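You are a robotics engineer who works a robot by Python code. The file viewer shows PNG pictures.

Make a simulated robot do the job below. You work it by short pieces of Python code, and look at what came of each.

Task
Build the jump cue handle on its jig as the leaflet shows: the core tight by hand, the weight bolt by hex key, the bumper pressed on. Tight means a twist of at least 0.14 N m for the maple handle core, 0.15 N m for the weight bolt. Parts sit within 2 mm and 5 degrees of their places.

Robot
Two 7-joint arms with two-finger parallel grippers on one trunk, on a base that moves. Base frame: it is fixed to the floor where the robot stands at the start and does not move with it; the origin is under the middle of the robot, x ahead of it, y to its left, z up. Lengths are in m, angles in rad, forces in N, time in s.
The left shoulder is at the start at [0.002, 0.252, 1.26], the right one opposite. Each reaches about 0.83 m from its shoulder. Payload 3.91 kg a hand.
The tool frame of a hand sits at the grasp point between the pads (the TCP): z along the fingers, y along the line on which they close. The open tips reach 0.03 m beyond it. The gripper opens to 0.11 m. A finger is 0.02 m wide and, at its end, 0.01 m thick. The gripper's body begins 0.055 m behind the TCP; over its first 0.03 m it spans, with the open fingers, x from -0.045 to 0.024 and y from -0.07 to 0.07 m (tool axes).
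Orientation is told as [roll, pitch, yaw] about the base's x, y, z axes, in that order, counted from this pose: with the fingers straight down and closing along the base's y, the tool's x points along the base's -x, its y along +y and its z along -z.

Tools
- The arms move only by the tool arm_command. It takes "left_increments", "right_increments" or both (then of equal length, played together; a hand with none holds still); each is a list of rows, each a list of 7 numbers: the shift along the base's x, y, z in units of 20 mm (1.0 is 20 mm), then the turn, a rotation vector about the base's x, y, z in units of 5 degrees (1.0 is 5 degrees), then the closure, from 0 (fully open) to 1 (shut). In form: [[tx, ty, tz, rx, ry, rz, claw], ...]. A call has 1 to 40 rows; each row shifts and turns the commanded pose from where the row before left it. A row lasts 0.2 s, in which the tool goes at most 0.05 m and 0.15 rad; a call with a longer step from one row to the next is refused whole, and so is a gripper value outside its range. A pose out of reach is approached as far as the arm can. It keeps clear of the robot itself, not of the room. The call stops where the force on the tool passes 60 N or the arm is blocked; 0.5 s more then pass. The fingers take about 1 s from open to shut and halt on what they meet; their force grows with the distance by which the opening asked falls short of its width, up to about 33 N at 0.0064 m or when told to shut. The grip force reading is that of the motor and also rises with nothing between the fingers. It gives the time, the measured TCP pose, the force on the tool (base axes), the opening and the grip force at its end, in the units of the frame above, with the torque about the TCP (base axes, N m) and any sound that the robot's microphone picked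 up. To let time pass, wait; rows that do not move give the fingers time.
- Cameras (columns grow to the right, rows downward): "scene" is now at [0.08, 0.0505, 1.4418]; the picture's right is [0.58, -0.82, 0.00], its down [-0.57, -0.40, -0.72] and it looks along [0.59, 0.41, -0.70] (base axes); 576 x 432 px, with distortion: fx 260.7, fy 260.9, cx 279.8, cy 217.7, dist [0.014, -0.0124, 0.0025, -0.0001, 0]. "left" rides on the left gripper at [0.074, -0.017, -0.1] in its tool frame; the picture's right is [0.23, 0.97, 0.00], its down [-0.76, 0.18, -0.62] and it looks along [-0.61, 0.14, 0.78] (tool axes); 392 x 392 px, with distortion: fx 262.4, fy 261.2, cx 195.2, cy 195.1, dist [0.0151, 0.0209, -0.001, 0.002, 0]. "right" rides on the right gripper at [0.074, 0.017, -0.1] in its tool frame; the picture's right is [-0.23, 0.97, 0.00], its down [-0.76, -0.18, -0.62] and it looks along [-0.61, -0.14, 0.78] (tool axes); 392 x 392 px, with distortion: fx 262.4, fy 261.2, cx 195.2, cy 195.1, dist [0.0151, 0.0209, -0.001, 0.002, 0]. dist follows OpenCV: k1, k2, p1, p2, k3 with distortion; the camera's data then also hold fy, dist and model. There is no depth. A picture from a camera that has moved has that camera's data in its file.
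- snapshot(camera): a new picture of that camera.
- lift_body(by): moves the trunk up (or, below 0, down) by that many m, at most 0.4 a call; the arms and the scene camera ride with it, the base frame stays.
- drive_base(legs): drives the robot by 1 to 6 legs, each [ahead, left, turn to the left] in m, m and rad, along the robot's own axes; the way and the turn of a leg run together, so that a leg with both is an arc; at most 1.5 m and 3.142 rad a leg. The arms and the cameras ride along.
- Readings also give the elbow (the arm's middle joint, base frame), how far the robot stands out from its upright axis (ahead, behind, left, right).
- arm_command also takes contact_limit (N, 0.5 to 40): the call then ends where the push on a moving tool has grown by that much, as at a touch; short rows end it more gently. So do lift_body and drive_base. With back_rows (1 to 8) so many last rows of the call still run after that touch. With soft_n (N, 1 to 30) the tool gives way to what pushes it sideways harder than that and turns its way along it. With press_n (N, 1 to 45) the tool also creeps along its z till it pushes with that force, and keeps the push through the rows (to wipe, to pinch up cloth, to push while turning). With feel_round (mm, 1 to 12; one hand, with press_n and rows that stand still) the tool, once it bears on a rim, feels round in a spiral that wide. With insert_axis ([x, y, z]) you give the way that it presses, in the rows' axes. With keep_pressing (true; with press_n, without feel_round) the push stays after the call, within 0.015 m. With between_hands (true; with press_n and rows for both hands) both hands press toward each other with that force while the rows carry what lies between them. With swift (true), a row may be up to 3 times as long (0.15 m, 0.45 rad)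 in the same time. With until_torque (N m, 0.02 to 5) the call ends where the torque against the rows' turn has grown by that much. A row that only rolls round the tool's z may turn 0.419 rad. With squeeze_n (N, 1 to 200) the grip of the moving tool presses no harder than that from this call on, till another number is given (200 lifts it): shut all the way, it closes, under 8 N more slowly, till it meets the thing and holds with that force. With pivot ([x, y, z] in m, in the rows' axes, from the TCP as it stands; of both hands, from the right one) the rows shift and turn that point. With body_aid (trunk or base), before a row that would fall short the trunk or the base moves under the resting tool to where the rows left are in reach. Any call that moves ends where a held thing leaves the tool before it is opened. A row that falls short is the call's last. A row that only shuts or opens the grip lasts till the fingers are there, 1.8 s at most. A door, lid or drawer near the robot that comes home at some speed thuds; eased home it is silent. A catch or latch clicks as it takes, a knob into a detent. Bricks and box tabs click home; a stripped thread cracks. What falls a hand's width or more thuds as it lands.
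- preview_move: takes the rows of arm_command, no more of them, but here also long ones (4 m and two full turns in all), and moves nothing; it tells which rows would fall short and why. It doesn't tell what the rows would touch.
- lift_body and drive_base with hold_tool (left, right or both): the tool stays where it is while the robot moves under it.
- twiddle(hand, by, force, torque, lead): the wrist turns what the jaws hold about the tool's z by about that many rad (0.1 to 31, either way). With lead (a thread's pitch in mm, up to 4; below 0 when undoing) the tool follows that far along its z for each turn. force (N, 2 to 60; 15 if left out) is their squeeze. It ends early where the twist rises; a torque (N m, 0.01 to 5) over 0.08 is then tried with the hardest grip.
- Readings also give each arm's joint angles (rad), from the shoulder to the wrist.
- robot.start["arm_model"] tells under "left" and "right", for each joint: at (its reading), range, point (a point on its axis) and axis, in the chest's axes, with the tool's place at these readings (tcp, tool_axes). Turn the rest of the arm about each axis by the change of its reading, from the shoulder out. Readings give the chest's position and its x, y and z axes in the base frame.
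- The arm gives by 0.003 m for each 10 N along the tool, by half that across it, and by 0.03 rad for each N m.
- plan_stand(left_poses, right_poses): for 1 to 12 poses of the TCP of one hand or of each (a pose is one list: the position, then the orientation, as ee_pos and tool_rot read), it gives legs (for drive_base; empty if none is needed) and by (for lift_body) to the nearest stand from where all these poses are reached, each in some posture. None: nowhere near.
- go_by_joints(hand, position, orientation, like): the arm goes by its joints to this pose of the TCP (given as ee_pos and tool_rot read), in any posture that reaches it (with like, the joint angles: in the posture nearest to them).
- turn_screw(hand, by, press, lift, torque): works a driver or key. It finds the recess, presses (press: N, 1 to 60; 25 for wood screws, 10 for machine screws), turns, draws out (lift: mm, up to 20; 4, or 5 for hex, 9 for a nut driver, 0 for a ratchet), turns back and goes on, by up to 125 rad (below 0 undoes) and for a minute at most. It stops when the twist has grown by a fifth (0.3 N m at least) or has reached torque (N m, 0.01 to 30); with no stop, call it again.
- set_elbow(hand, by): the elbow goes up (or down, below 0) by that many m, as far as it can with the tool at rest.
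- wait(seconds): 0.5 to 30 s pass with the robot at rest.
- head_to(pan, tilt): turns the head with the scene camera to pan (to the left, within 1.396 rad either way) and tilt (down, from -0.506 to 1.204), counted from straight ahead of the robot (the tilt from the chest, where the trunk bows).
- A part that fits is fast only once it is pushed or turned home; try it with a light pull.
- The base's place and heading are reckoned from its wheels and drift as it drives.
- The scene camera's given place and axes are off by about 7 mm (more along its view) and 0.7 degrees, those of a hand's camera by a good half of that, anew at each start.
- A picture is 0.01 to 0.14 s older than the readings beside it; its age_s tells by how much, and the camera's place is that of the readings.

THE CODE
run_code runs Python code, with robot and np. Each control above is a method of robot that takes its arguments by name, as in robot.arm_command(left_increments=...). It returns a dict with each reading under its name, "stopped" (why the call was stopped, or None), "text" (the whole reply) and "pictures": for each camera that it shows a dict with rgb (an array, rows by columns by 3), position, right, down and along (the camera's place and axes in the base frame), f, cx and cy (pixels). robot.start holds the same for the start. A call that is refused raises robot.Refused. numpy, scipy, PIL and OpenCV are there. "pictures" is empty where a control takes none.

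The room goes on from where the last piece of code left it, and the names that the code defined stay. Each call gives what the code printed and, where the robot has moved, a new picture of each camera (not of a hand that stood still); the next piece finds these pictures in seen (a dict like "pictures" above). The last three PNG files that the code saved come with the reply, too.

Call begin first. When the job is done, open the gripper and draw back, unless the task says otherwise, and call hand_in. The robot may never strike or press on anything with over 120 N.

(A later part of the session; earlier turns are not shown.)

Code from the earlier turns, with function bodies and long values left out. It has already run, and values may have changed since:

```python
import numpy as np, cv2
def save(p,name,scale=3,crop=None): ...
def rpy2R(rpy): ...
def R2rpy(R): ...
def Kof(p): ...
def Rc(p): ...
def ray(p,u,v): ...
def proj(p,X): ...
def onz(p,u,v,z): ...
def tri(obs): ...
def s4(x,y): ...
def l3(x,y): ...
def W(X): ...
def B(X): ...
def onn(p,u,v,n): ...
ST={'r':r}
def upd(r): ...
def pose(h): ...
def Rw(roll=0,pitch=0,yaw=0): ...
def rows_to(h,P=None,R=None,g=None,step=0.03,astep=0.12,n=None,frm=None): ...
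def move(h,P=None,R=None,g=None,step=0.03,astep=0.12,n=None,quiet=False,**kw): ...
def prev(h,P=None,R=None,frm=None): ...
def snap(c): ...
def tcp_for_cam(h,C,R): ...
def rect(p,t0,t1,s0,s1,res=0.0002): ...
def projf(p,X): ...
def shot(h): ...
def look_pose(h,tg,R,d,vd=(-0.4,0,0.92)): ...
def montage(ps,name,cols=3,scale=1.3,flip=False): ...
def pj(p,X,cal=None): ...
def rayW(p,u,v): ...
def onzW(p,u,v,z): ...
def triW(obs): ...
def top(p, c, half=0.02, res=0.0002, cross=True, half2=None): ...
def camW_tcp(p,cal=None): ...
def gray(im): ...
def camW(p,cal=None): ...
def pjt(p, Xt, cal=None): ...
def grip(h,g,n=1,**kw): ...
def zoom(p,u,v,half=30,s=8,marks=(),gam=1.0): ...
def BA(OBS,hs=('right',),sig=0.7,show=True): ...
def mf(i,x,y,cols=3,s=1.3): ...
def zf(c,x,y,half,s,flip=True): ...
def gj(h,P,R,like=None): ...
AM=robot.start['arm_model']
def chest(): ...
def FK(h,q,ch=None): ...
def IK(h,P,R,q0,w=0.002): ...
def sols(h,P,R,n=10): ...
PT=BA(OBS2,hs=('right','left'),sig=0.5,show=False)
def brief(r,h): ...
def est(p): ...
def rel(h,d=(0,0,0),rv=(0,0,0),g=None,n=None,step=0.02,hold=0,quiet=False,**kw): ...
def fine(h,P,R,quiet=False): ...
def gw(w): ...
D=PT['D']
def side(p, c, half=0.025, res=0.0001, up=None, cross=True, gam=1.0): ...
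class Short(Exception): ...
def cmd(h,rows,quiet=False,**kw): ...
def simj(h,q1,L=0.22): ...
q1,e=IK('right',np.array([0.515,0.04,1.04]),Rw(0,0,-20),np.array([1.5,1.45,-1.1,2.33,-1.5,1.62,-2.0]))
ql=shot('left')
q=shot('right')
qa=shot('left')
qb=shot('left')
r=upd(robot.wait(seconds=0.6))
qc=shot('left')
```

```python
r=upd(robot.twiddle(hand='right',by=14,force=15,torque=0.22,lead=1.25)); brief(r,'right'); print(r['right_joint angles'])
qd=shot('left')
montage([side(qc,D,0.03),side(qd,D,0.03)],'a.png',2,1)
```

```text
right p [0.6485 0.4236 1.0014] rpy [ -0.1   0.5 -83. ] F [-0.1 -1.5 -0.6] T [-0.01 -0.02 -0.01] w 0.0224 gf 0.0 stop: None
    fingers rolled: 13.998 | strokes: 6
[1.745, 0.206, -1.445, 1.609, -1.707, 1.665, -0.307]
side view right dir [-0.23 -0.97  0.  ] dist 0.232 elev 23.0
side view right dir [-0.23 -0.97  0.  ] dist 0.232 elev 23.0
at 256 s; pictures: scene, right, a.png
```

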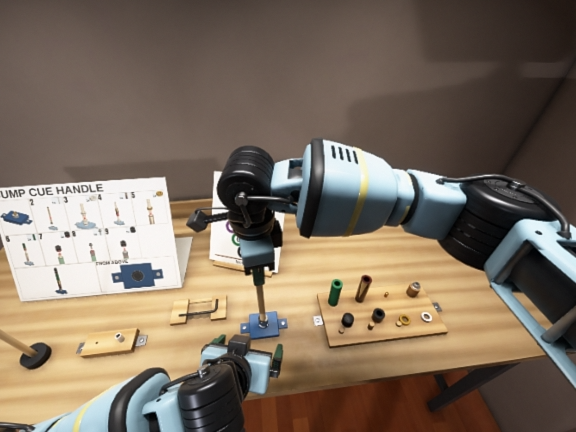

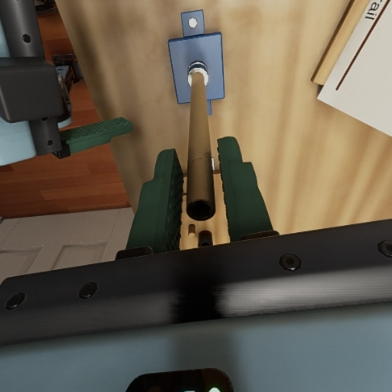

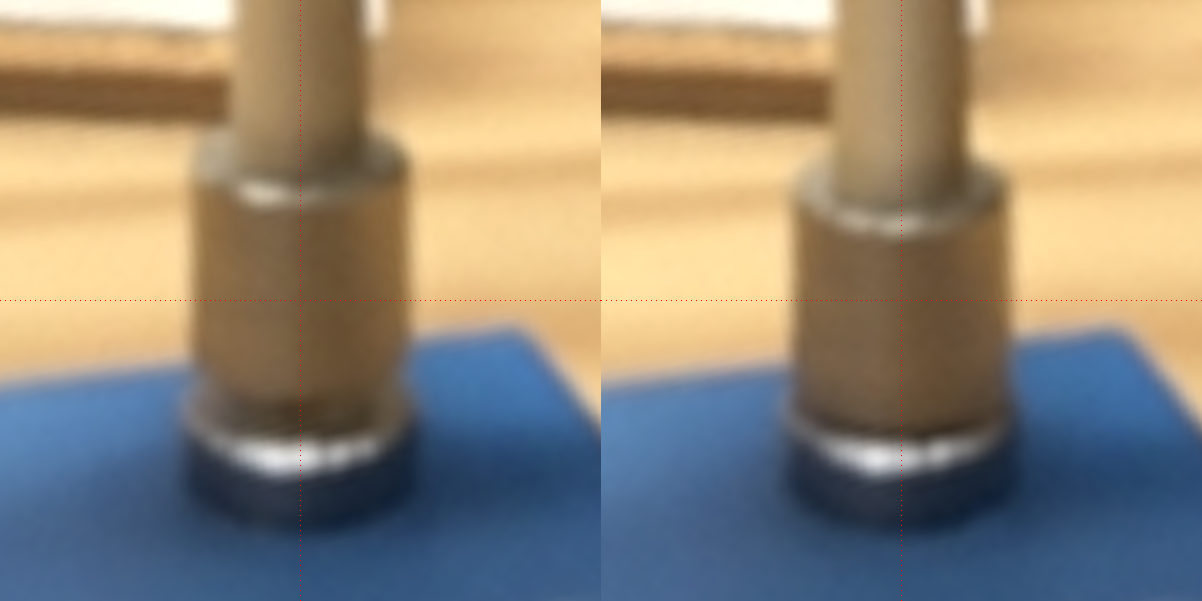

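```python
r=upd(robot.twiddle(hand='right',by=14,force=15,torque=0.22,lead=1.3)); brief(r,'right'); print(r['right_joint angles'])
qe=shot('left')
montage([side(qd,D,0.03),side(qe,D,0.03)],'a.png',2,1)
```

```text
right p [0.6488 0.4241 0.999 ] rpy [  0.    0.1 164.5] F [0.7 0.2 0. ] T [0.   0.   0.02] w 0.0221 gf 0.0 stop: it turns too hard, or the strokes slip, at about 0.20 N m
    fingers rolled: 7.679 | strokes: 5 | stopped: it turns too hard, or the strokes slip, at about 0.20 N m
[1.676, 0.192, -1.365, 1.607, -1.778, 1.738, 1.646]
side view right dir [-0.23 -0.97  0.  ] dist 0.232 elev 23.0
side view right dir [-0.23 -0.97  0.  ] dist 0.232 elev 23.0
at 290 s; pictures: scene, right, a.png
```

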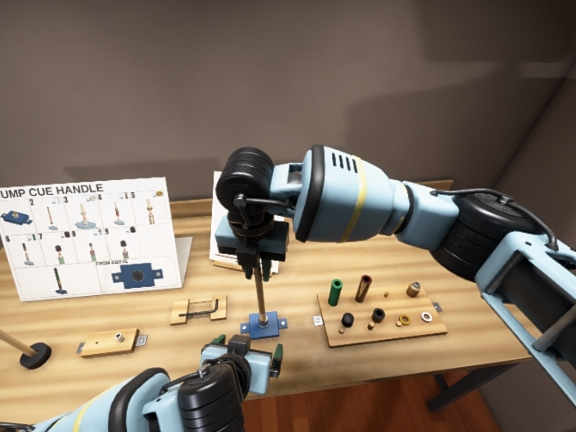

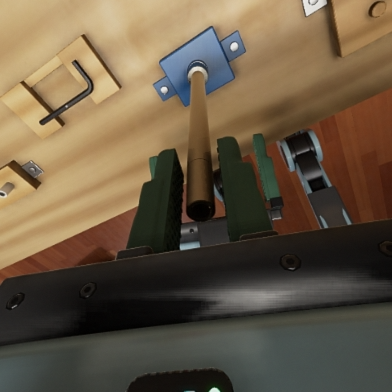

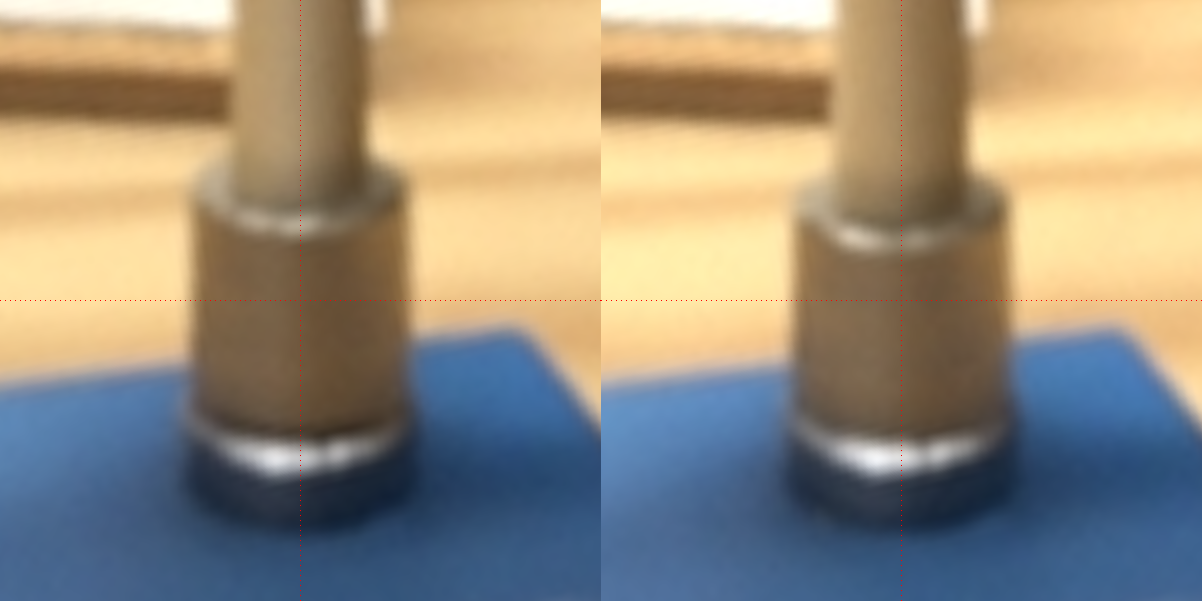

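```python
r=grip('right',1,squeeze_n=200)
r=upd(robot.wait(seconds=1)); brief(r,'right')
def tq(h,n=3):
    T=[W(upd(robot.wait(seconds=0.5))[h+'_ft_torque']) for _ in range(n)]; return np.mean(T,0)
t0=tq('right'); print(t0)
for i in range(6):
    r=rel('right',rv=[0,0,-1.5],hold=1,quiet=True); t=tq('right'); print(np.degrees(R2rpy(pose('right')[1])).round(1),t.round(3))
    if t[2]>0.2: break
r=grip('right',gw(0.04))
```

```text
right p [0.6488 0.4241 0.9989] rpy [  0.    0.1 164.5] F [0.1 0.5 0.1] T [ 0.03 -0.01  0.03] w 0.0132 gf 32.5 stop: None
right p [0.6488 0.4241 0.9989] rpy [  0.    0.1 164.5] F [-0.2  0.1 -0.7] T [-0.02 -0.02 -0.01] w 0.0132 gf 32.8 stop: None
[-0.0066 -0.0082  0.    ]
[  0.    0.1 163.4] [ 0.005 -0.005  0.157]
[ -0.1   0.1 162.1] [-0.02   0.014  0.2  ]
right p [0.6488 0.4241 0.999 ] rpy [  0.1   0.1 161.6] F [-0.7  0.3  0. ] T [0.   0.01 0.  ] w 0.04 gf 0.1 stop: None
at 298 s; pictures: scene, right
```

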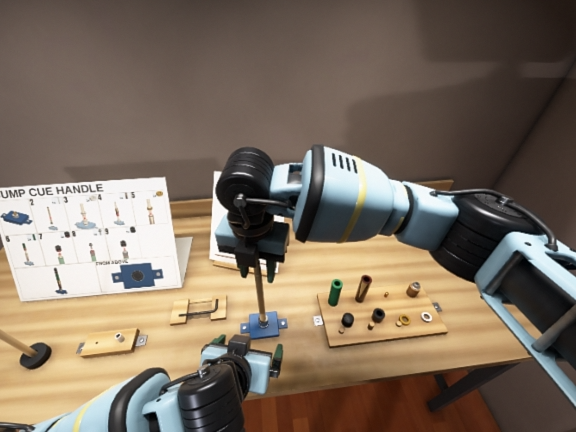

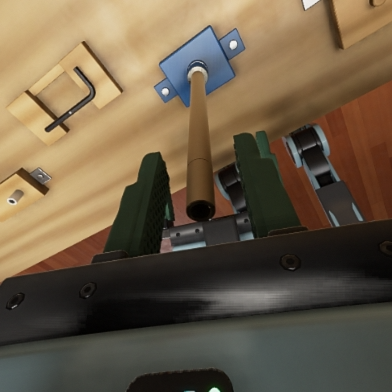

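```python
r=rel('right',[0,0,0.075],contact_limit=5)
r=rel('right',rv=[0,0,198.4],n=30,quiet=True); print(r['right_joint angles'])
TOP=np.array([D[0],D[1],1.015])
move('left',[0.56,0.56,0.90],Rw(0,-40,-50),quiet=True)
RL=Rw(0,-55,-75); PLtop=look_pose('left',TOP,RL,0.25); print(PLtop)
qa=shot('right')
RR=Rw(0,-50,25); P=look_pose('right',TOP,RR,0.19); print(P)
move('right',[0.60,0.40,1.09],Rw(0,-30,15),quiet=True)
r=move('right',P,RR); print(r['right_joint angles'])
move('left',[0.60,0.57,1.02],RL,quiet=True)
r=move('left',PLtop,RL); print(r['left_joint angles'])
qb=shot('right'); ql=shot('left')
montage([top(qa,TOP,0.025,0.0001),side(qb,TOP),side(ql,TOP)],'a.png',3,1)
```

```text
right p [0.6492 0.4226 1.0752] rpy [  0.1   0.1 161.6] F [-1.2 -0.1  0.5] T [ 0.01 -0.   -0.02] w 0.04 gf 0.1 stop: None
[1.878, 0.192, -1.388, 1.593, -1.583, 1.754, -1.744]
[0.6338 0.5446 1.0681]
[0.6032 0.3838 1.0614]
right p [0.6047 0.3852 1.0616] rpy [ -0.2 -49.9  25.2] F [ 0.3 -0.2  0.1] T [-0.02  0.02  0.01] w 0.04 gf 0.2 stop: None
[1.833, 0.536, -1.609, 2.41, -2.522, 1.466, -1.653]
left p [0.633  0.5442 1.0671] rpy [ -0.5 -55.  -74.5] F [-0.6 -0.2  0.2] T [ 0.02 -0.02  0.  ] w 0.1102 gf 0.1 stop: None
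[1.499, 1.051, -1.216, 2.138, 1.733, -0.764, -0.382]
side view right dir [ 0.43 -0.9   0.  ] dist 0.191 elev 16.0
side view right dir [-0.97 -0.26  0.  ] dist 0.253 elev 11.0
at 315 s; pictures: scene, right, left, a.png
```

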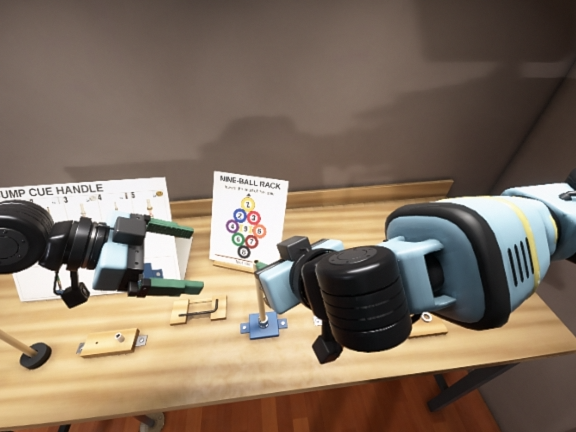

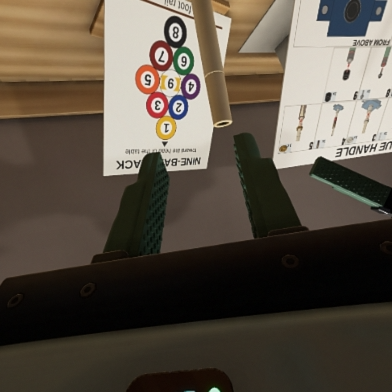

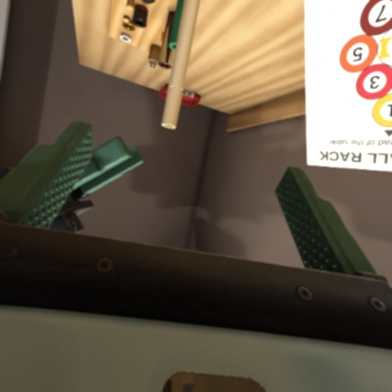

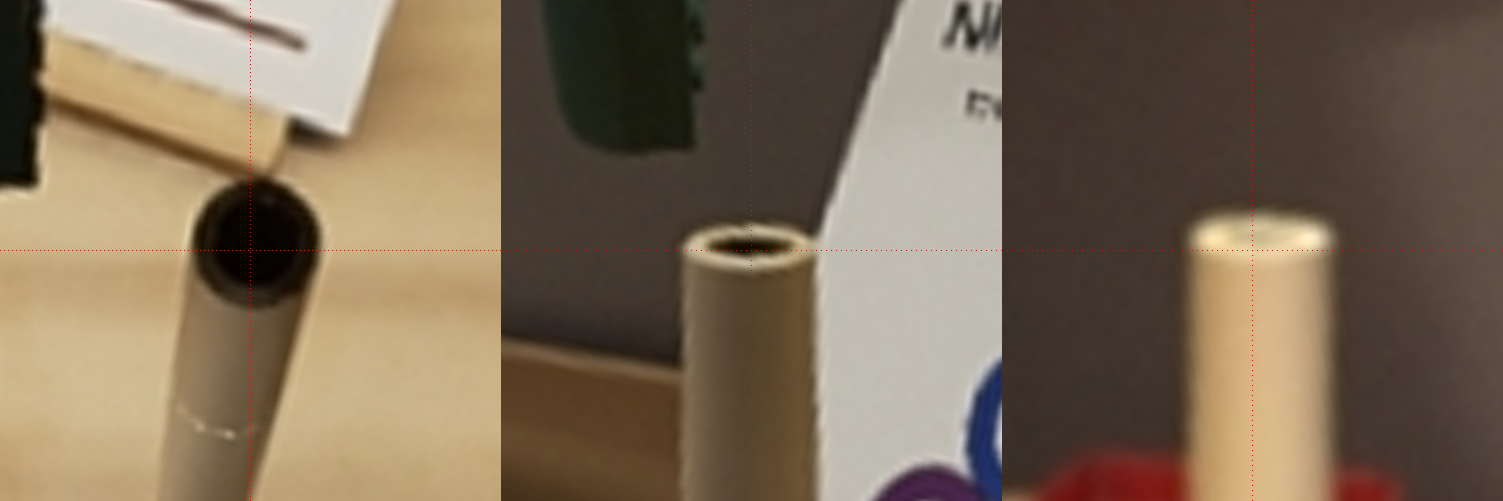

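```python
TOP=np.array([0.6486,0.4236,1.0155])
CORN=np.array([0.009,0,0.0285])
move('right',[0.60,0.30,0.97],Rw(0,-50,15),quiet=True)
r=move('right',[0.59,0.05,0.88],Rw(0,-50,0),g=gw(0.04)); print(r['right_joint angles'])
Rg=Rw(0,-50,0); Wc=PT['white']
move('right',np.array([Wc[0],Wc[1],0.81])-Rg@CORN,Rg,quiet=True)
r=fine('right',np.array([Wc[0],Wc[1],0.789])-Rg@CORN,Rg); print(r['right_joint angles'])
q=shot('right'); print(est(q)[0]+est(q)[1]@CORN)
montage([side(q,Wc,0.03),top(q,Wc,0.03,0.0001)],'a.png',2,1)
```

```text
right p [0.5993 0.29   0.9673] rpy [  0.3 -49.6  14.1] F [-0.5 -0.   0. ] T [0.   0.   0.05] w 0.04 gf 0.0 stop: None
    right hand out of reach, approached as far as the arm can: row 1 (row 1: joint 5 at its end (1 is at the shoulder); short by 0.022 m and 0.017 rad)
Traceback (most recent call last):
  File "code45", line 5, in <module>
    r=move('right',[0.59,0.05,0.88],Rw(0,-50,0),g=gw(0.04)); print(r['right_joint angles'])
  File "code7", line 33, in move
    return cmd(h,rows_to(h,P,R,g,step,astep,n),quiet,**kw)
  File "code29", line 9, in cmd
    if 'out of reach' in r['text']: raise Short()
                                    ^^^^^^^^^^^^^
Short
at 318 s; pictures: scene, right
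```

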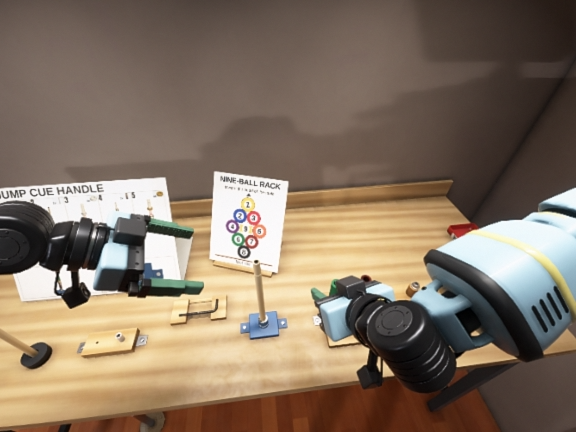

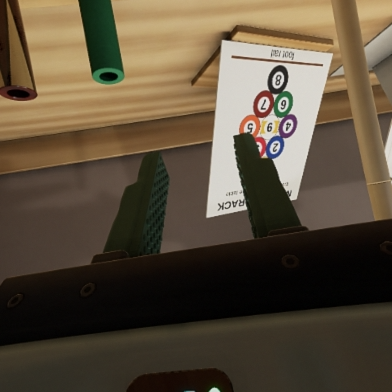

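```python
q0=np.array(ST['r']['right_joint angles']); print(q0)
qf=q0.copy(); qf[4]+=np.pi; qf[5]*=-1; qf[6]+=np.pi
tests=dict(white=([0.606,0.031,0.80],Rw(0,-50,0)),white30=([0.606,0.031,0.80],Rw(0,-50,30)),brass=([0.61,0.095,0.80],Rw(0,-50,-35)),brown=([0.675,0.173,0.85],Rw(0,-55,0)),green=([0.675,0.243,0.85],Rw(0,-55,0)),
 jtop=([0.635,0.417,1.05],Rw(0,-50,25)),jtop2=([0.635,0.417,1.11],Rw(0,-55,25)),jtop45=([0.635,0.417,1.11],Rw(0,-55,45)),jbot=([0.635,0.417,0.82],Rw(0,-50,25)),jbot45=([0.635,0.417,0.82],Rw(0,-50,45)),vert=([0.648,0.424,1.13],Rw(0,0,0)),bolt=([0.689,0.034,0.84],Rw(0,0,0)),cap=([0.634,0.147,0.81],Rw(0,0,0)))
rg=np.array(AM['right']['range'])
for n,(P,R) in tests.items():
    for qq in (q0,qf):
        q,e=IK('right',np.array(P),R,qq); print(n,q.round(2),round(e,3),'m',np.minimum(q-rg[:,0],rg[:,1]-q).min().round(2),FK('right',q)[2][3].round(2))
```

```text
[ 2.058  0.621 -2.262  2.464 -2.869  1.319 -1.161]
white [-0.07  0.64  0.    2.03 -2.86  0.73 -2.74] 0.0 m 0.0 [ 0.16 -0.03  0.95]
white [ 0.9   1.31 -1.48  2.03 -0.29 -0.74  1.77] 0.0 m 0.49 [ 0.3  -0.15  1.11]
white30 [ 0.42  1.33 -0.86  1.86 -2.56  0.1  -2.65] 0.0 m 0.3 [ 0.26 -0.15  1.11]
white30 [ 0.64  1.36 -1.13  1.86 -0.07 -0.08  1.19] 0.0 m 0.65 [ 0.28 -0.16  1.12]
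brass [ 1.77  0.65 -2.52  2.04 -2.86  1.49 -0.52] 0.0 m 0.0 [ 0.5  -0.02  1.16]
brass [ 1.01  0.93 -1.53  2.04 -0.05 -1.57  1.99] 0.0 m 0.44 [ 0.38 -0.08  1.04]
brown [ 2.03  0.52 -2.57  2.05 -2.86  1.16 -0.86] 0.199 m 0.0 [0.53 0.01 1.23]
brown [ 1.1   0.95 -1.49  2.06 -0.12 -1.11  1.58] 0.001 m 0.45 [ 0.39 -0.09  1.06]
green [ 1.99  0.3  -2.57  2.02 -2.86  1.27 -0.71] 0.103 m 0.0 [0.56 0.08 1.22]
green [ 1.22  0.76 -1.64  2.03 -0.1  -1.28  1.65] 0.0 m 0.48 [ 0.44 -0.04  1.05]
jtop [ 1.97  0.42 -1.78  2.24 -2.51  1.31 -1.55] 0.0 m 0.27 [0.55 0.06 1.23]
jtop [ 1.78  0.44 -1.6   2.24  0.59 -1.42  1.44] 0.0 m 0.27 [0.55 0.05 1.17]
jtop2 [ 2.08  0.44 -1.72  2.29 -2.46  1.33 -1.54] 0.0 m 0.23 [0.54 0.05 1.27]
jtop2 [ 1.93  0.45 -1.58  2.29  0.65 -1.42  1.48] 0.0 m 0.23 [0.55 0.05 1.22]
jtop45 [ 1.89  0.61 -1.54  2.27 -2.37  1.04 -2.04] 0.0 m 0.24 [ 0.52 -0.    1.21]
jtop45 [ 1.82  0.61 -1.47  2.27  0.77 -1.08  1.06] 0.0 m 0.24 [ 0.52 -0.    1.19]
jbot [ 1.97 -0.11 -2.57  1.87 -2.86  1.06 -0.74] 0.081 m 0.0 [0.56 0.22 1.21]
jbot [ 1.1   0.43 -1.56  1.88 -0.04 -1.13  1.28] 0.0 m 0.63 [0.46 0.05 0.99]
jbot45 [ 0.73  0.43 -1.04  1.87 -2.86  0.87 -2.76] 0.001 m 0.0 [0.37 0.05 0.93]
jbot45 [ 1.17  0.53 -1.59  1.87  0.16 -0.77  0.97] 0.001 m 0.64 [0.46 0.02 1.01]
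vert [ 2.24  0.18 -1.69  1.54 -1.22  1.53 -1.81] 0.0 m 0.47 [0.55 0.13 1.32]
vert [ 2.2   0.19 -1.64  1.54  1.88 -1.57  1.34] 0.0 m 0.44 [0.55 0.13 1.31]
bolt [ 1.55  0.98 -1.63  1.51 -1.75  1.23 -2.57] 0.0 m 0.43 [ 0.43 -0.1   1.14]
bolt [ 1.42  0.98 -1.43  1.51  1.32 -1.3   0.55] 0.0 m 0.7 [ 0.42 -0.1   1.12]
cap [ 1.49  0.87 -1.69  1.77 -1.92  1.22 -2.17] 0.0 m 0.75 [ 0.45 -0.07  1.12]
cap [ 1.42  0.88 -1.59  1.77  1.19 -1.27  0.95] 0.0 m 0.74 [ 0.44 -0.07  1.1 ]
at 318 s; pictures: none, as the robot has not moved
```

```python
r=move('right',[0.60,0.25,0.97],Rw(0,-35,35)); print(r['right_joint angles'])
r=move('right',[0.61,0.07,0.95],Rw(0,-45,45)); print(r['right_joint angles'],W(r['right_elbow']))
q0=np.array(r['right_joint angles'])
q1,e=IK('right',np.array([0.61,0.06,0.95]),Rw(0,-55,20),np.array([1.0,1.2,-1.3,2.2,0,-0.6,1.3])); print(q1,e)
simj('right',q1,0.03)
```

```text
right p [0.6007 0.251  0.9729] rpy [ -0.1 -35.4  35.2] F [-1.  -0.1  0.7] T [ 0.02 -0.02 -0.04] w 0.04 gf 0.1 stop: None
[2.178, 0.929, -2.224, 2.403, -2.4, 0.831, -1.941]
right p [0.6078 0.1082 0.9515] rpy [ -0.2 -42.7  42.9] F [-0.7 -0.7 -0.2] T [-0.01  0.   -0.01] w 0.04 gf 0.2 stop: None
    right hand out of reach, approached as far as the arm can: row 6 (row 6: joint 3, 7 at its end (1 is at the shoulder); short by 0.01 m and 0.017 rad)
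Traceback (most recent call last):
  File "code47", line 3, in <module>
    r=move('right',[0.61,0.07,0.95],Rw(0,-45,45)); print(r['right_joint angles'],W(r['right_elbow']))
  File "code7", line 33, in move
    return cmd(h,rows_to(h,P,R,g,step,astep,n),quiet,**kw)
  File "code29", line 9, in cmd
    if 'out of reach' in r['text']: raise Short()
                                    ^^^^^^^^^^^^^
Short
at 321 s; pictures: scene, right
```

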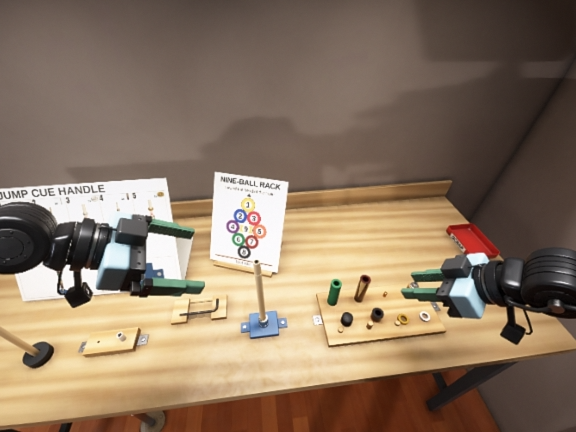

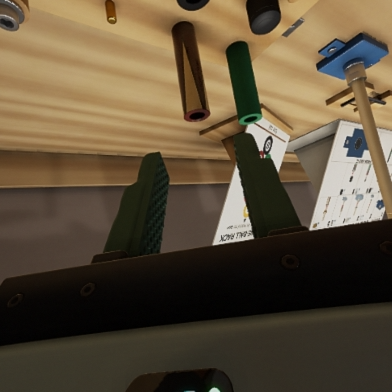

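```python
q0=np.array(ST['r']['right_joint angles']); print(q0,W(ST['r']['right_elbow']))
q1,e=IK('right',np.array([0.61,0.10,0.95]),Rw(0,-50,10),np.array([1.2,1.1,-1.4,2.2,0.2,-0.8,1.3])); print(q1,e)
simj('right',q1,0.03)
```

```text
[ 2.258  1.449 -2.41   2.22  -1.915  0.436 -3.021] [ 0.298  -0.1632  1.2125]
[ 0.6155  1.3872 -0.801   2.3988  0.2904 -0.8718  1.1661] 0.00012647729966119742
[0.6069 0.1067 0.9522] [ -0. -43.  43.] tip [0.6219 0.1206 0.9301]
[0.6025 0.1644 0.9845] [ 55. -19. -23.] tip [0.6174 0.1848 0.9683]
[0.613  0.1912 1.0208] [ 66.  36. -52.] tip [0.6304 0.2136 1.0111]
[0.6324 0.1874 1.0416] [ -38.   76. -176.] tip [0.654  0.2074 1.0357]
[0.6477 0.1619 1.0344] [-77.  20. 125.] tip [0.6731 0.1765 1.0279]
[0.6437 0.1284 0.9996] [-62. -33.  92.] tip [0.67  0.137 0.988]
[0.61 0.1  0.95] [  0. -50.  10.] tip [0.6326 0.104  0.9307]
at 321 s; pictures: none, as the robot has not moved
```

```python
r=gj('right',[0.61,0.10,0.95],Rw(0,-50,10),like=q1)
```

```text
right p [0.61   0.1012 0.9507] rpy [  0.5 -50.1   9.6] F [-0.8 -0.4 -0.3] T [-0.03  0.    0.02] w 0.04 gf 0.1 stop: None
[0.592, 1.388, -0.777, 2.402, 0.29, -0.869, 1.168] [ 0.2766 -0.1567  1.1422]
at 327 s; pictures: scene, right
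```

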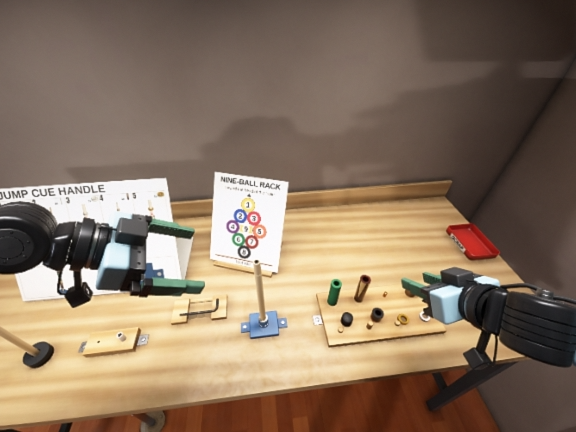

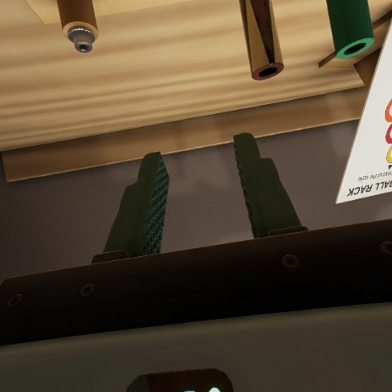

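```python
r=upd(robot.set_elbow(hand='right',by=-0.08)); print(r['right_joint angles'])
Rg=Rw(0,-50,0); Wc=PT['white']
r=move('right',np.array([Wc[0],Wc[1],0.82])-Rg@CORN,Rg); print(r['right_joint angles'])
r=fine('right',np.array([Wc[0],Wc[1],0.789])-Rg@CORN,Rg); print(r['right_joint angles'])
q=shot('right'); print(est(q)[0]+est(q)[1]@CORN)
montage([side(q,Wc,0.03),top(q,Wc,0.03,0.0001)],'a.png',2,1)
```

```text
[0.143, 1.124, -0.199, 2.403, 0.422, -0.979, 0.796]
right p [0.607  0.0291 0.845 ] rpy [ -0.3 -49.9   0.2] F [-1.  -0.7  0.6] T [-0.02  0.01  0.  ] w 0.04 gf 0.1 stop: None
[-0.065, 0.976, -0.148, 2.135, 0.18, -0.756, 0.845]
right p [0.6043 0.0318 0.8143] rpy [ -0.2 -50.    0.3] F [-1.4 -0.2 -0.1] T [ 0.03 -0.03 -0.02] w 0.04 gf 0.1 stop: None
[-0.049, 0.911, -0.19, 2.058, 0.126, -0.702, 0.822]
[0.6213 0.032  0.7892]
side view right dir [-0.11 -0.99  0.  ] dist 0.15 elev 16.0
at 331 s; pictures: scene, right, a.png
```

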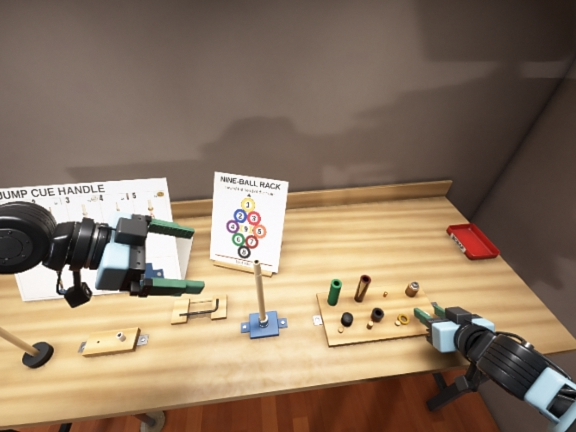

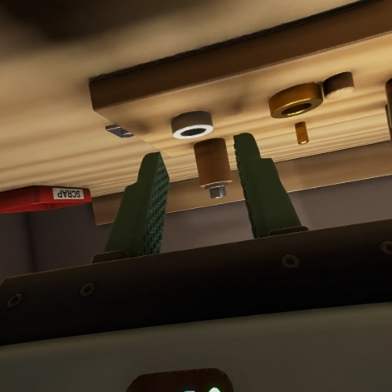

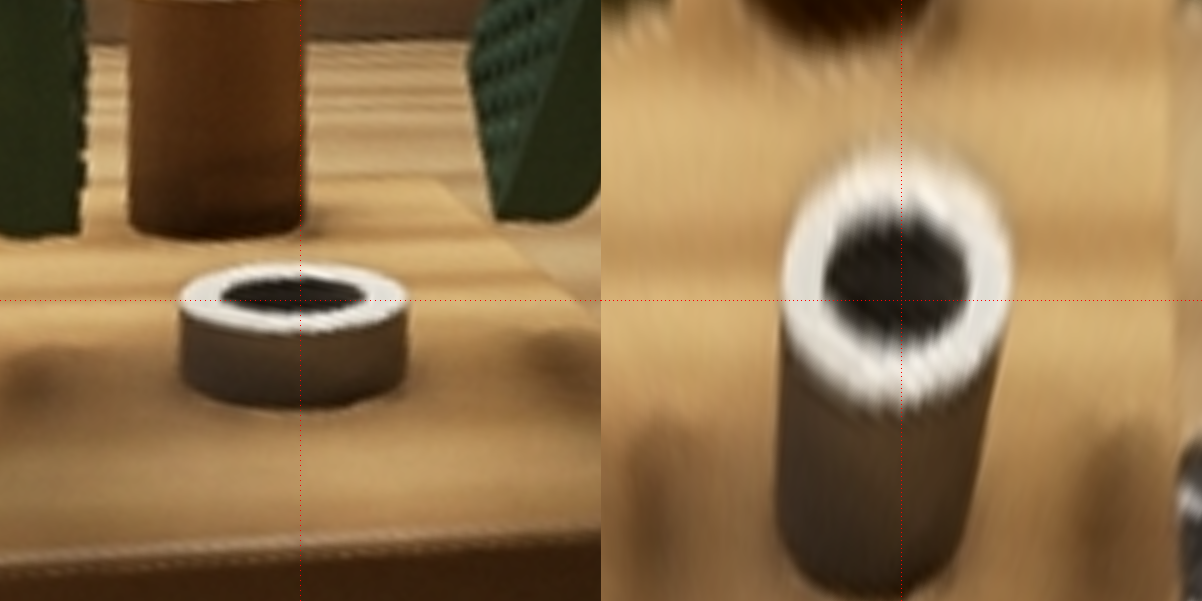

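```python
def down(h,dz,lim=2.5,step=0.001,**kw):
    r=rel(h,[0,0,-dz],step=step,contact_limit=lim,quiet=True,**kw); return r
def brief(r,h):
    p,R=pose(h)
    print(h,'p',p,'rpy',np.degrees(R2rpy(R)).round(1),'F',W(r[h+'_force']).round(1),'T',W(r[h+'_ft_torque']).round(2),'w',r[h+'_width'],'gf',r[h+'_finger_force'])
    ex=[l for l in r['text'].split('\n') if not (l.startswith(('left_','right_','t:','trunk travel','robot x','stands out','chest ','head pan','left joints allow','right joints allow')))]
    if ex: print('   ',' | '.join(ex).replace("; the commanded pose now lies on the row's line, as far along as the tool got",''))
rel('right',[0.0009,-0.0004,-0.008],g=gw(0.034),hold=1,quiet=True)
r=down('right',0.010)
q=shot('right'); print('corner',est(q)[0]+est(q)[1]@CORN)
rel('right',[0,0,0.0010],hold=3)
grip('right',1,squeeze_n=8)
r=grip('right',1,n=2,squeeze_n=20)
q0=shot('right'); print('corner',est(q0)[0]+est(q0)[1]@CORN)
rel('right',[0,0,0.03],step=0.006,hold=2)
q1=shot('right'); c=est(q1)[0]+est(q1)[1]@CORN
montage([side(q0,Wc,0.03),side(q1,c+[0,0,0.006],0.03)],'a.png',2,1)
```

```text
right p [0.6073 0.0312 0.8002] rpy [ -0.3 -50.    0.2] F [0.5 0.  0.6] T [ 0.    0.   -0.01] w 0.0342 gf 0.1
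    stopped in row 8 (right hand): the force on the tool changed by as much as was asked
corner [0.6234 0.0313 0.7749]
right p [0.6063 0.03   0.8012] rpy [ -0.2 -49.8   0.1] F [-0.3  0.5 -0.2] T [0.02 0.02 0.  ] w 0.0342 gf 0.1
right p [0.6062 0.0299 0.8012] rpy [ -0.2 -49.8   0.1] F [-0.5 -0.7  0.5] T [ 0.03 -0.01 -0.05] w 0.0215 gf 8.6
right p [0.6062 0.0299 0.8012] rpy [ -0.2 -49.8   0.1] F [-0.7 -0.3  0.8] T [ 0.01 -0.04 -0.03] w 0.0214 gf 19.6
corner [0.6217 0.0309 0.7766]
right p [0.6056 0.0307 0.8325] rpy [ -0.2 -49.8   0.1] F [ 1.  -0.1 -0.3] T [ 0.02 -0.02 -0.04] w 0.0214 gf 18.6
side view right dir [-0.11 -0.99  0.  ] dist 0.147 elev 11.0
side view right dir [-0.11 -0.99  0.  ] dist 0.146 elev 11.0
at 338 s; pictures: scene, right, a.png
```

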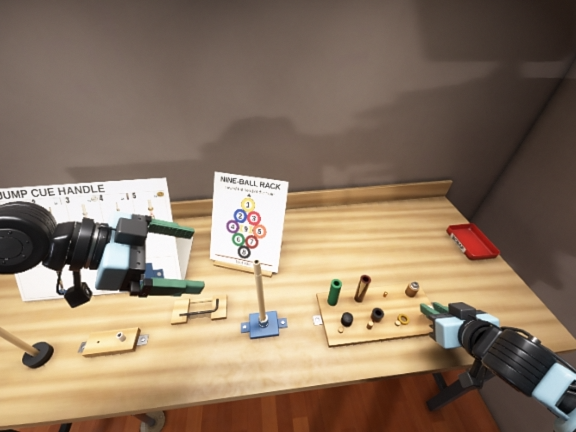

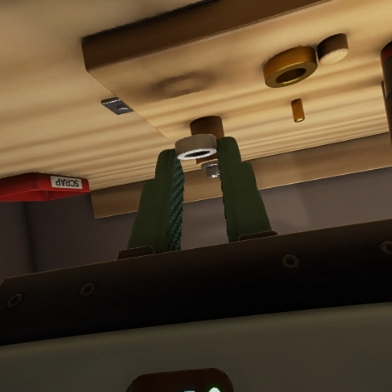

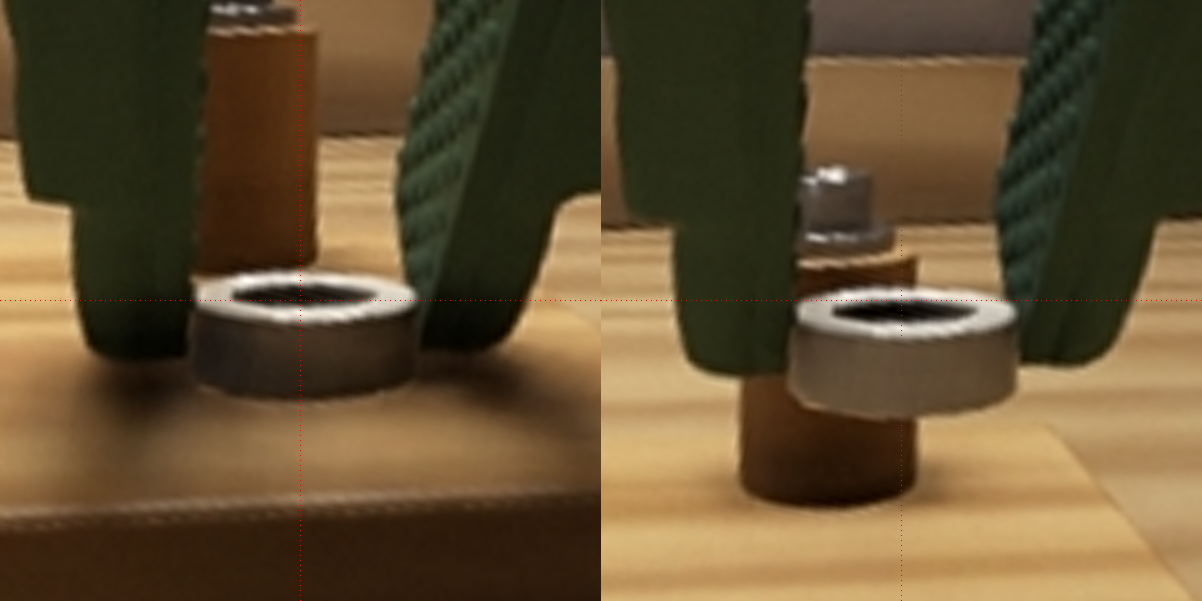

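```python
RR=Rw(0,-50,25)
r=move('right',[0.60,0.27,0.90],Rw(0,-50,15)); print(r['right_joint angles'])
r=move('right',[0.615,0.33,1.07],RR); print(r['right_joint angles'])
r=move('right',TOP+[0,0,0.02]-RR@CORN,RR,quiet=True)
r=fine('right',TOP+[0,0,0.008]-RR@CORN,RR); print(r['right_joint angles'])
def two(c=None,half=0.025,name='a.png',gam=0.8):
    c=TOP if c is None else c
    qr=shot('right'); ql=shot('left'); print('est',est(qr)[0],np.degrees(R2rpy(est(qr)[1])).round(2))
    montage([side(qr,c,half,gam=gam),side(ql,c,half,gam=gam)],name,2,1.4); return qr,ql
qr,ql=two()
```

```text
right p [0.6021 0.2692 0.8995] rpy [  0.3 -50.1  14.7] F [-0.1  0.   0.5] T [-0.02  0.02 -0.01] w 0.0214 gf 18.8
[0.347, 0.532, -0.625, 2.34, 0.002, -1.267, 0.607]
right p [0.6155 0.3324 1.0702] rpy [ -0.2 -50.2  25.1] F [0.  0.  0.4] T [-0.02  0.02  0.01] w 0.0214 gf 19.5
[0.85, 0.281, -0.607, 2.461, 0.332, -1.843, 0.499]
right p [0.6339 0.418  1.0468] rpy [  0.3 -49.7  24.8] F [-0.2 -0.2 -0.1] T [-0.01 -0.03 -0.03] w 0.0214 gf 18.8
[0.913, 0.115, -0.815, 2.244, 0.152, -1.77, 0.567]
est [0.6332 0.4178 1.0478] [  0.42 -49.78  24.71]
side view right dir [ 0.32 -0.95  0.  ] dist 0.149 elev 16.0
side view right dir [-0.97 -0.26  0.  ] dist 0.253 elev 11.0
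at 343 s; pictures: scene, right, a.png
```

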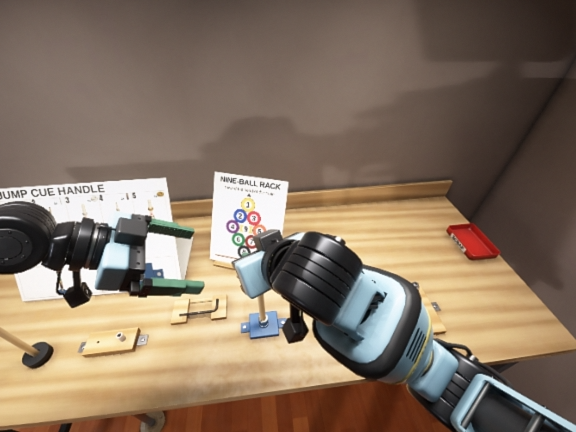

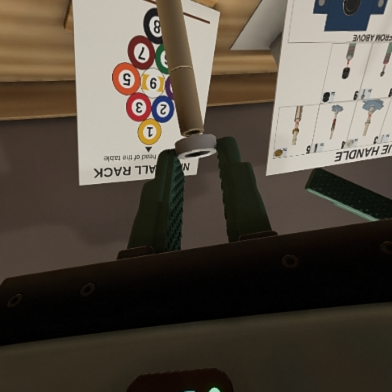

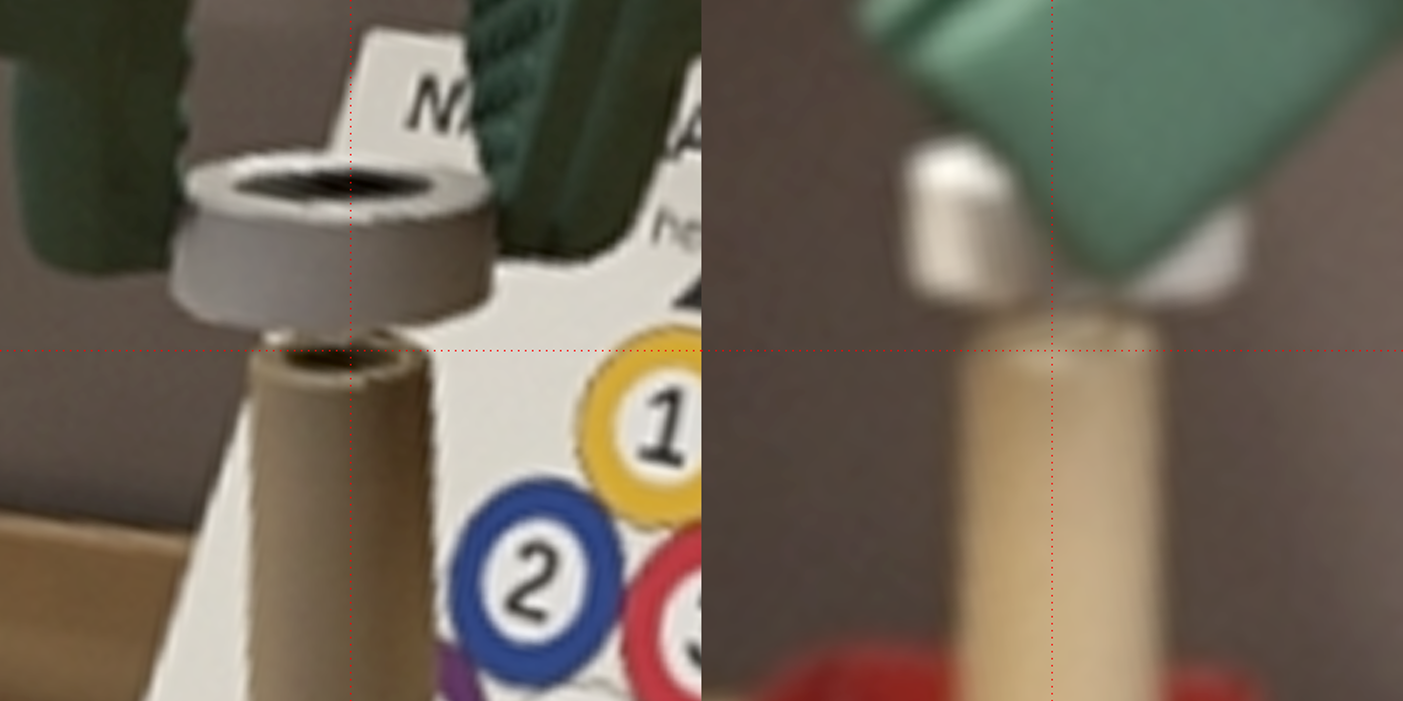

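```python
def corr(dr,dl):
    # wanted shift (mm) along the right directions of the two side views
    A=[]
    for q in (qr,ql):
        o,_=camW(q); v=TOP-o; v=v[:2]/np.linalg.norm(v[:2]); A.append([v[1],-v[0]])
    s=np.linalg.solve(A,[dr,dl])/1000; print('corr',s); return np.array([s[0],s[1],0])
rel('right',corr(0.65,-1.2)+[0,0,-0.003],[-0.3,-0.1,0],hold=3)
qr,ql=two()
```

```text
corr [ 0.0013 -0.0003]
right p [0.6358 0.4172 1.0456] rpy [ -0.4 -49.4  25.4] F [-1.   0.3 -0.6] T [ 0.05 -0.01 -0.02] w 0.0214 gf 19.1
est [0.636  0.4177 1.0456] [ -0.32 -49.52  25.34]
side view right dir [ 0.32 -0.95  0.  ] dist 0.146 elev 15.0
side view right dir [-0.97 -0.26  0.  ] dist 0.253 elev 11.0
at 344 s; pictures: scene, a.png
```

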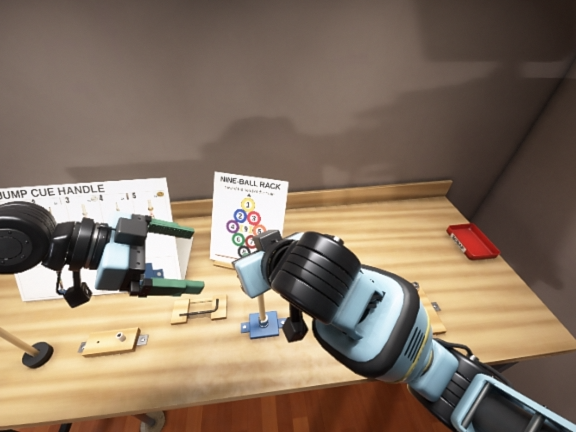

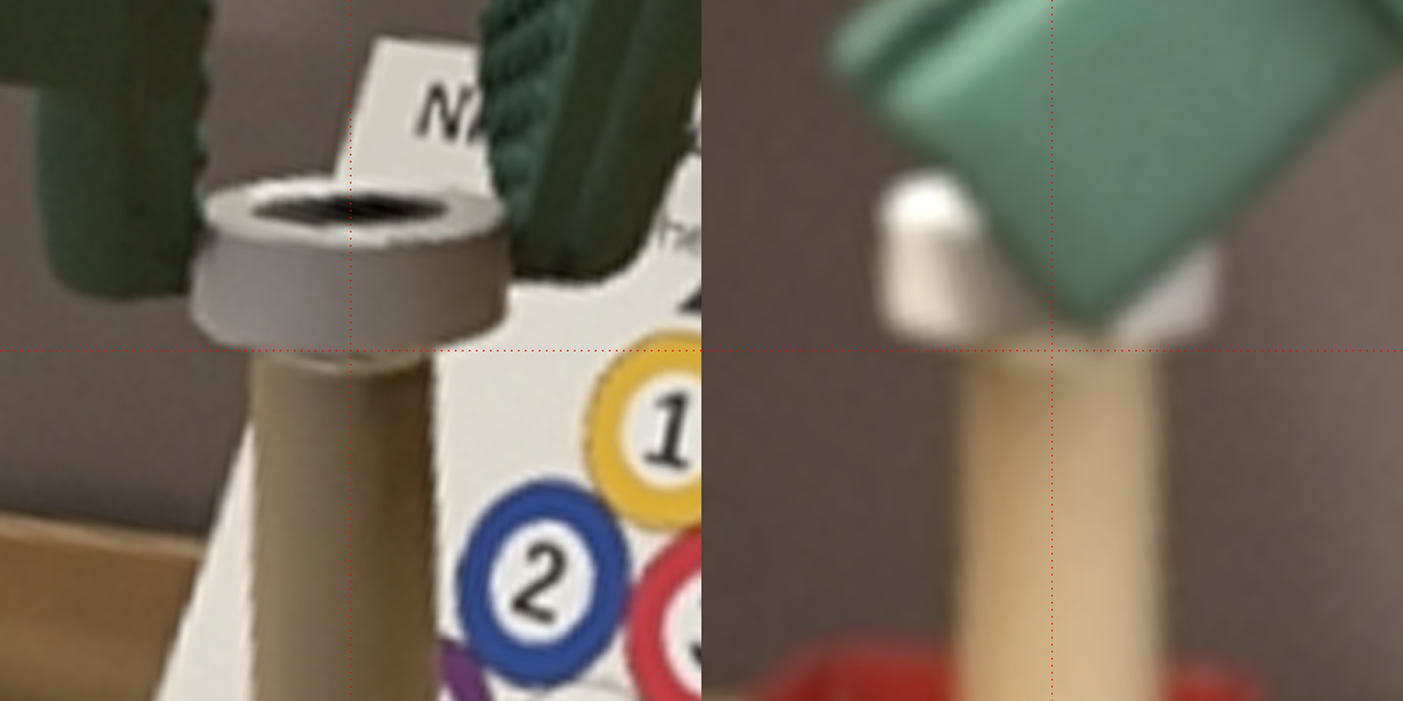

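```python
rel('right',corr(-0.25,0.4),hold=2)
qr,ql=two(name='b.png')
r=down('right',0.016,lim=2.5); brief(r,'right')
qr,ql=two()
```

```text
corr [-0.0004  0.0001]
right p [0.6358 0.4174 1.0457] rpy [ -0.4 -49.4  25.3] F [-0.3  0.5  0.5] T [ 0.   -0.02  0.  ] w 0.0214 gf 18.6
est [0.6361 0.4179 1.0457] [ -0.3  -49.52  25.28]
side view right dir [ 0.32 -0.95  0.  ] dist 0.146 elev 15.0
side view right dir [-0.97 -0.26  0.  ] dist 0.253 elev 11.0
right p [0.6354 0.4185 1.029 ] rpy [ -0.3 -49.6  25.3] F [ 0.6 -0.7 -0.1] T [ 0.01 -0.01 -0.01] w 0.0214 gf 18.5
est [0.6352 0.4186 1.0294] [ -0.31 -49.58  25.31]
side view right dir [ 0.32 -0.95  0.  ] dist 0.144 elev 9.0
side view right dir [-0.97 -0.26  0.  ] dist 0.253 elev 11.0
at 349 s; pictures: scene, right, b.png, a.png
```

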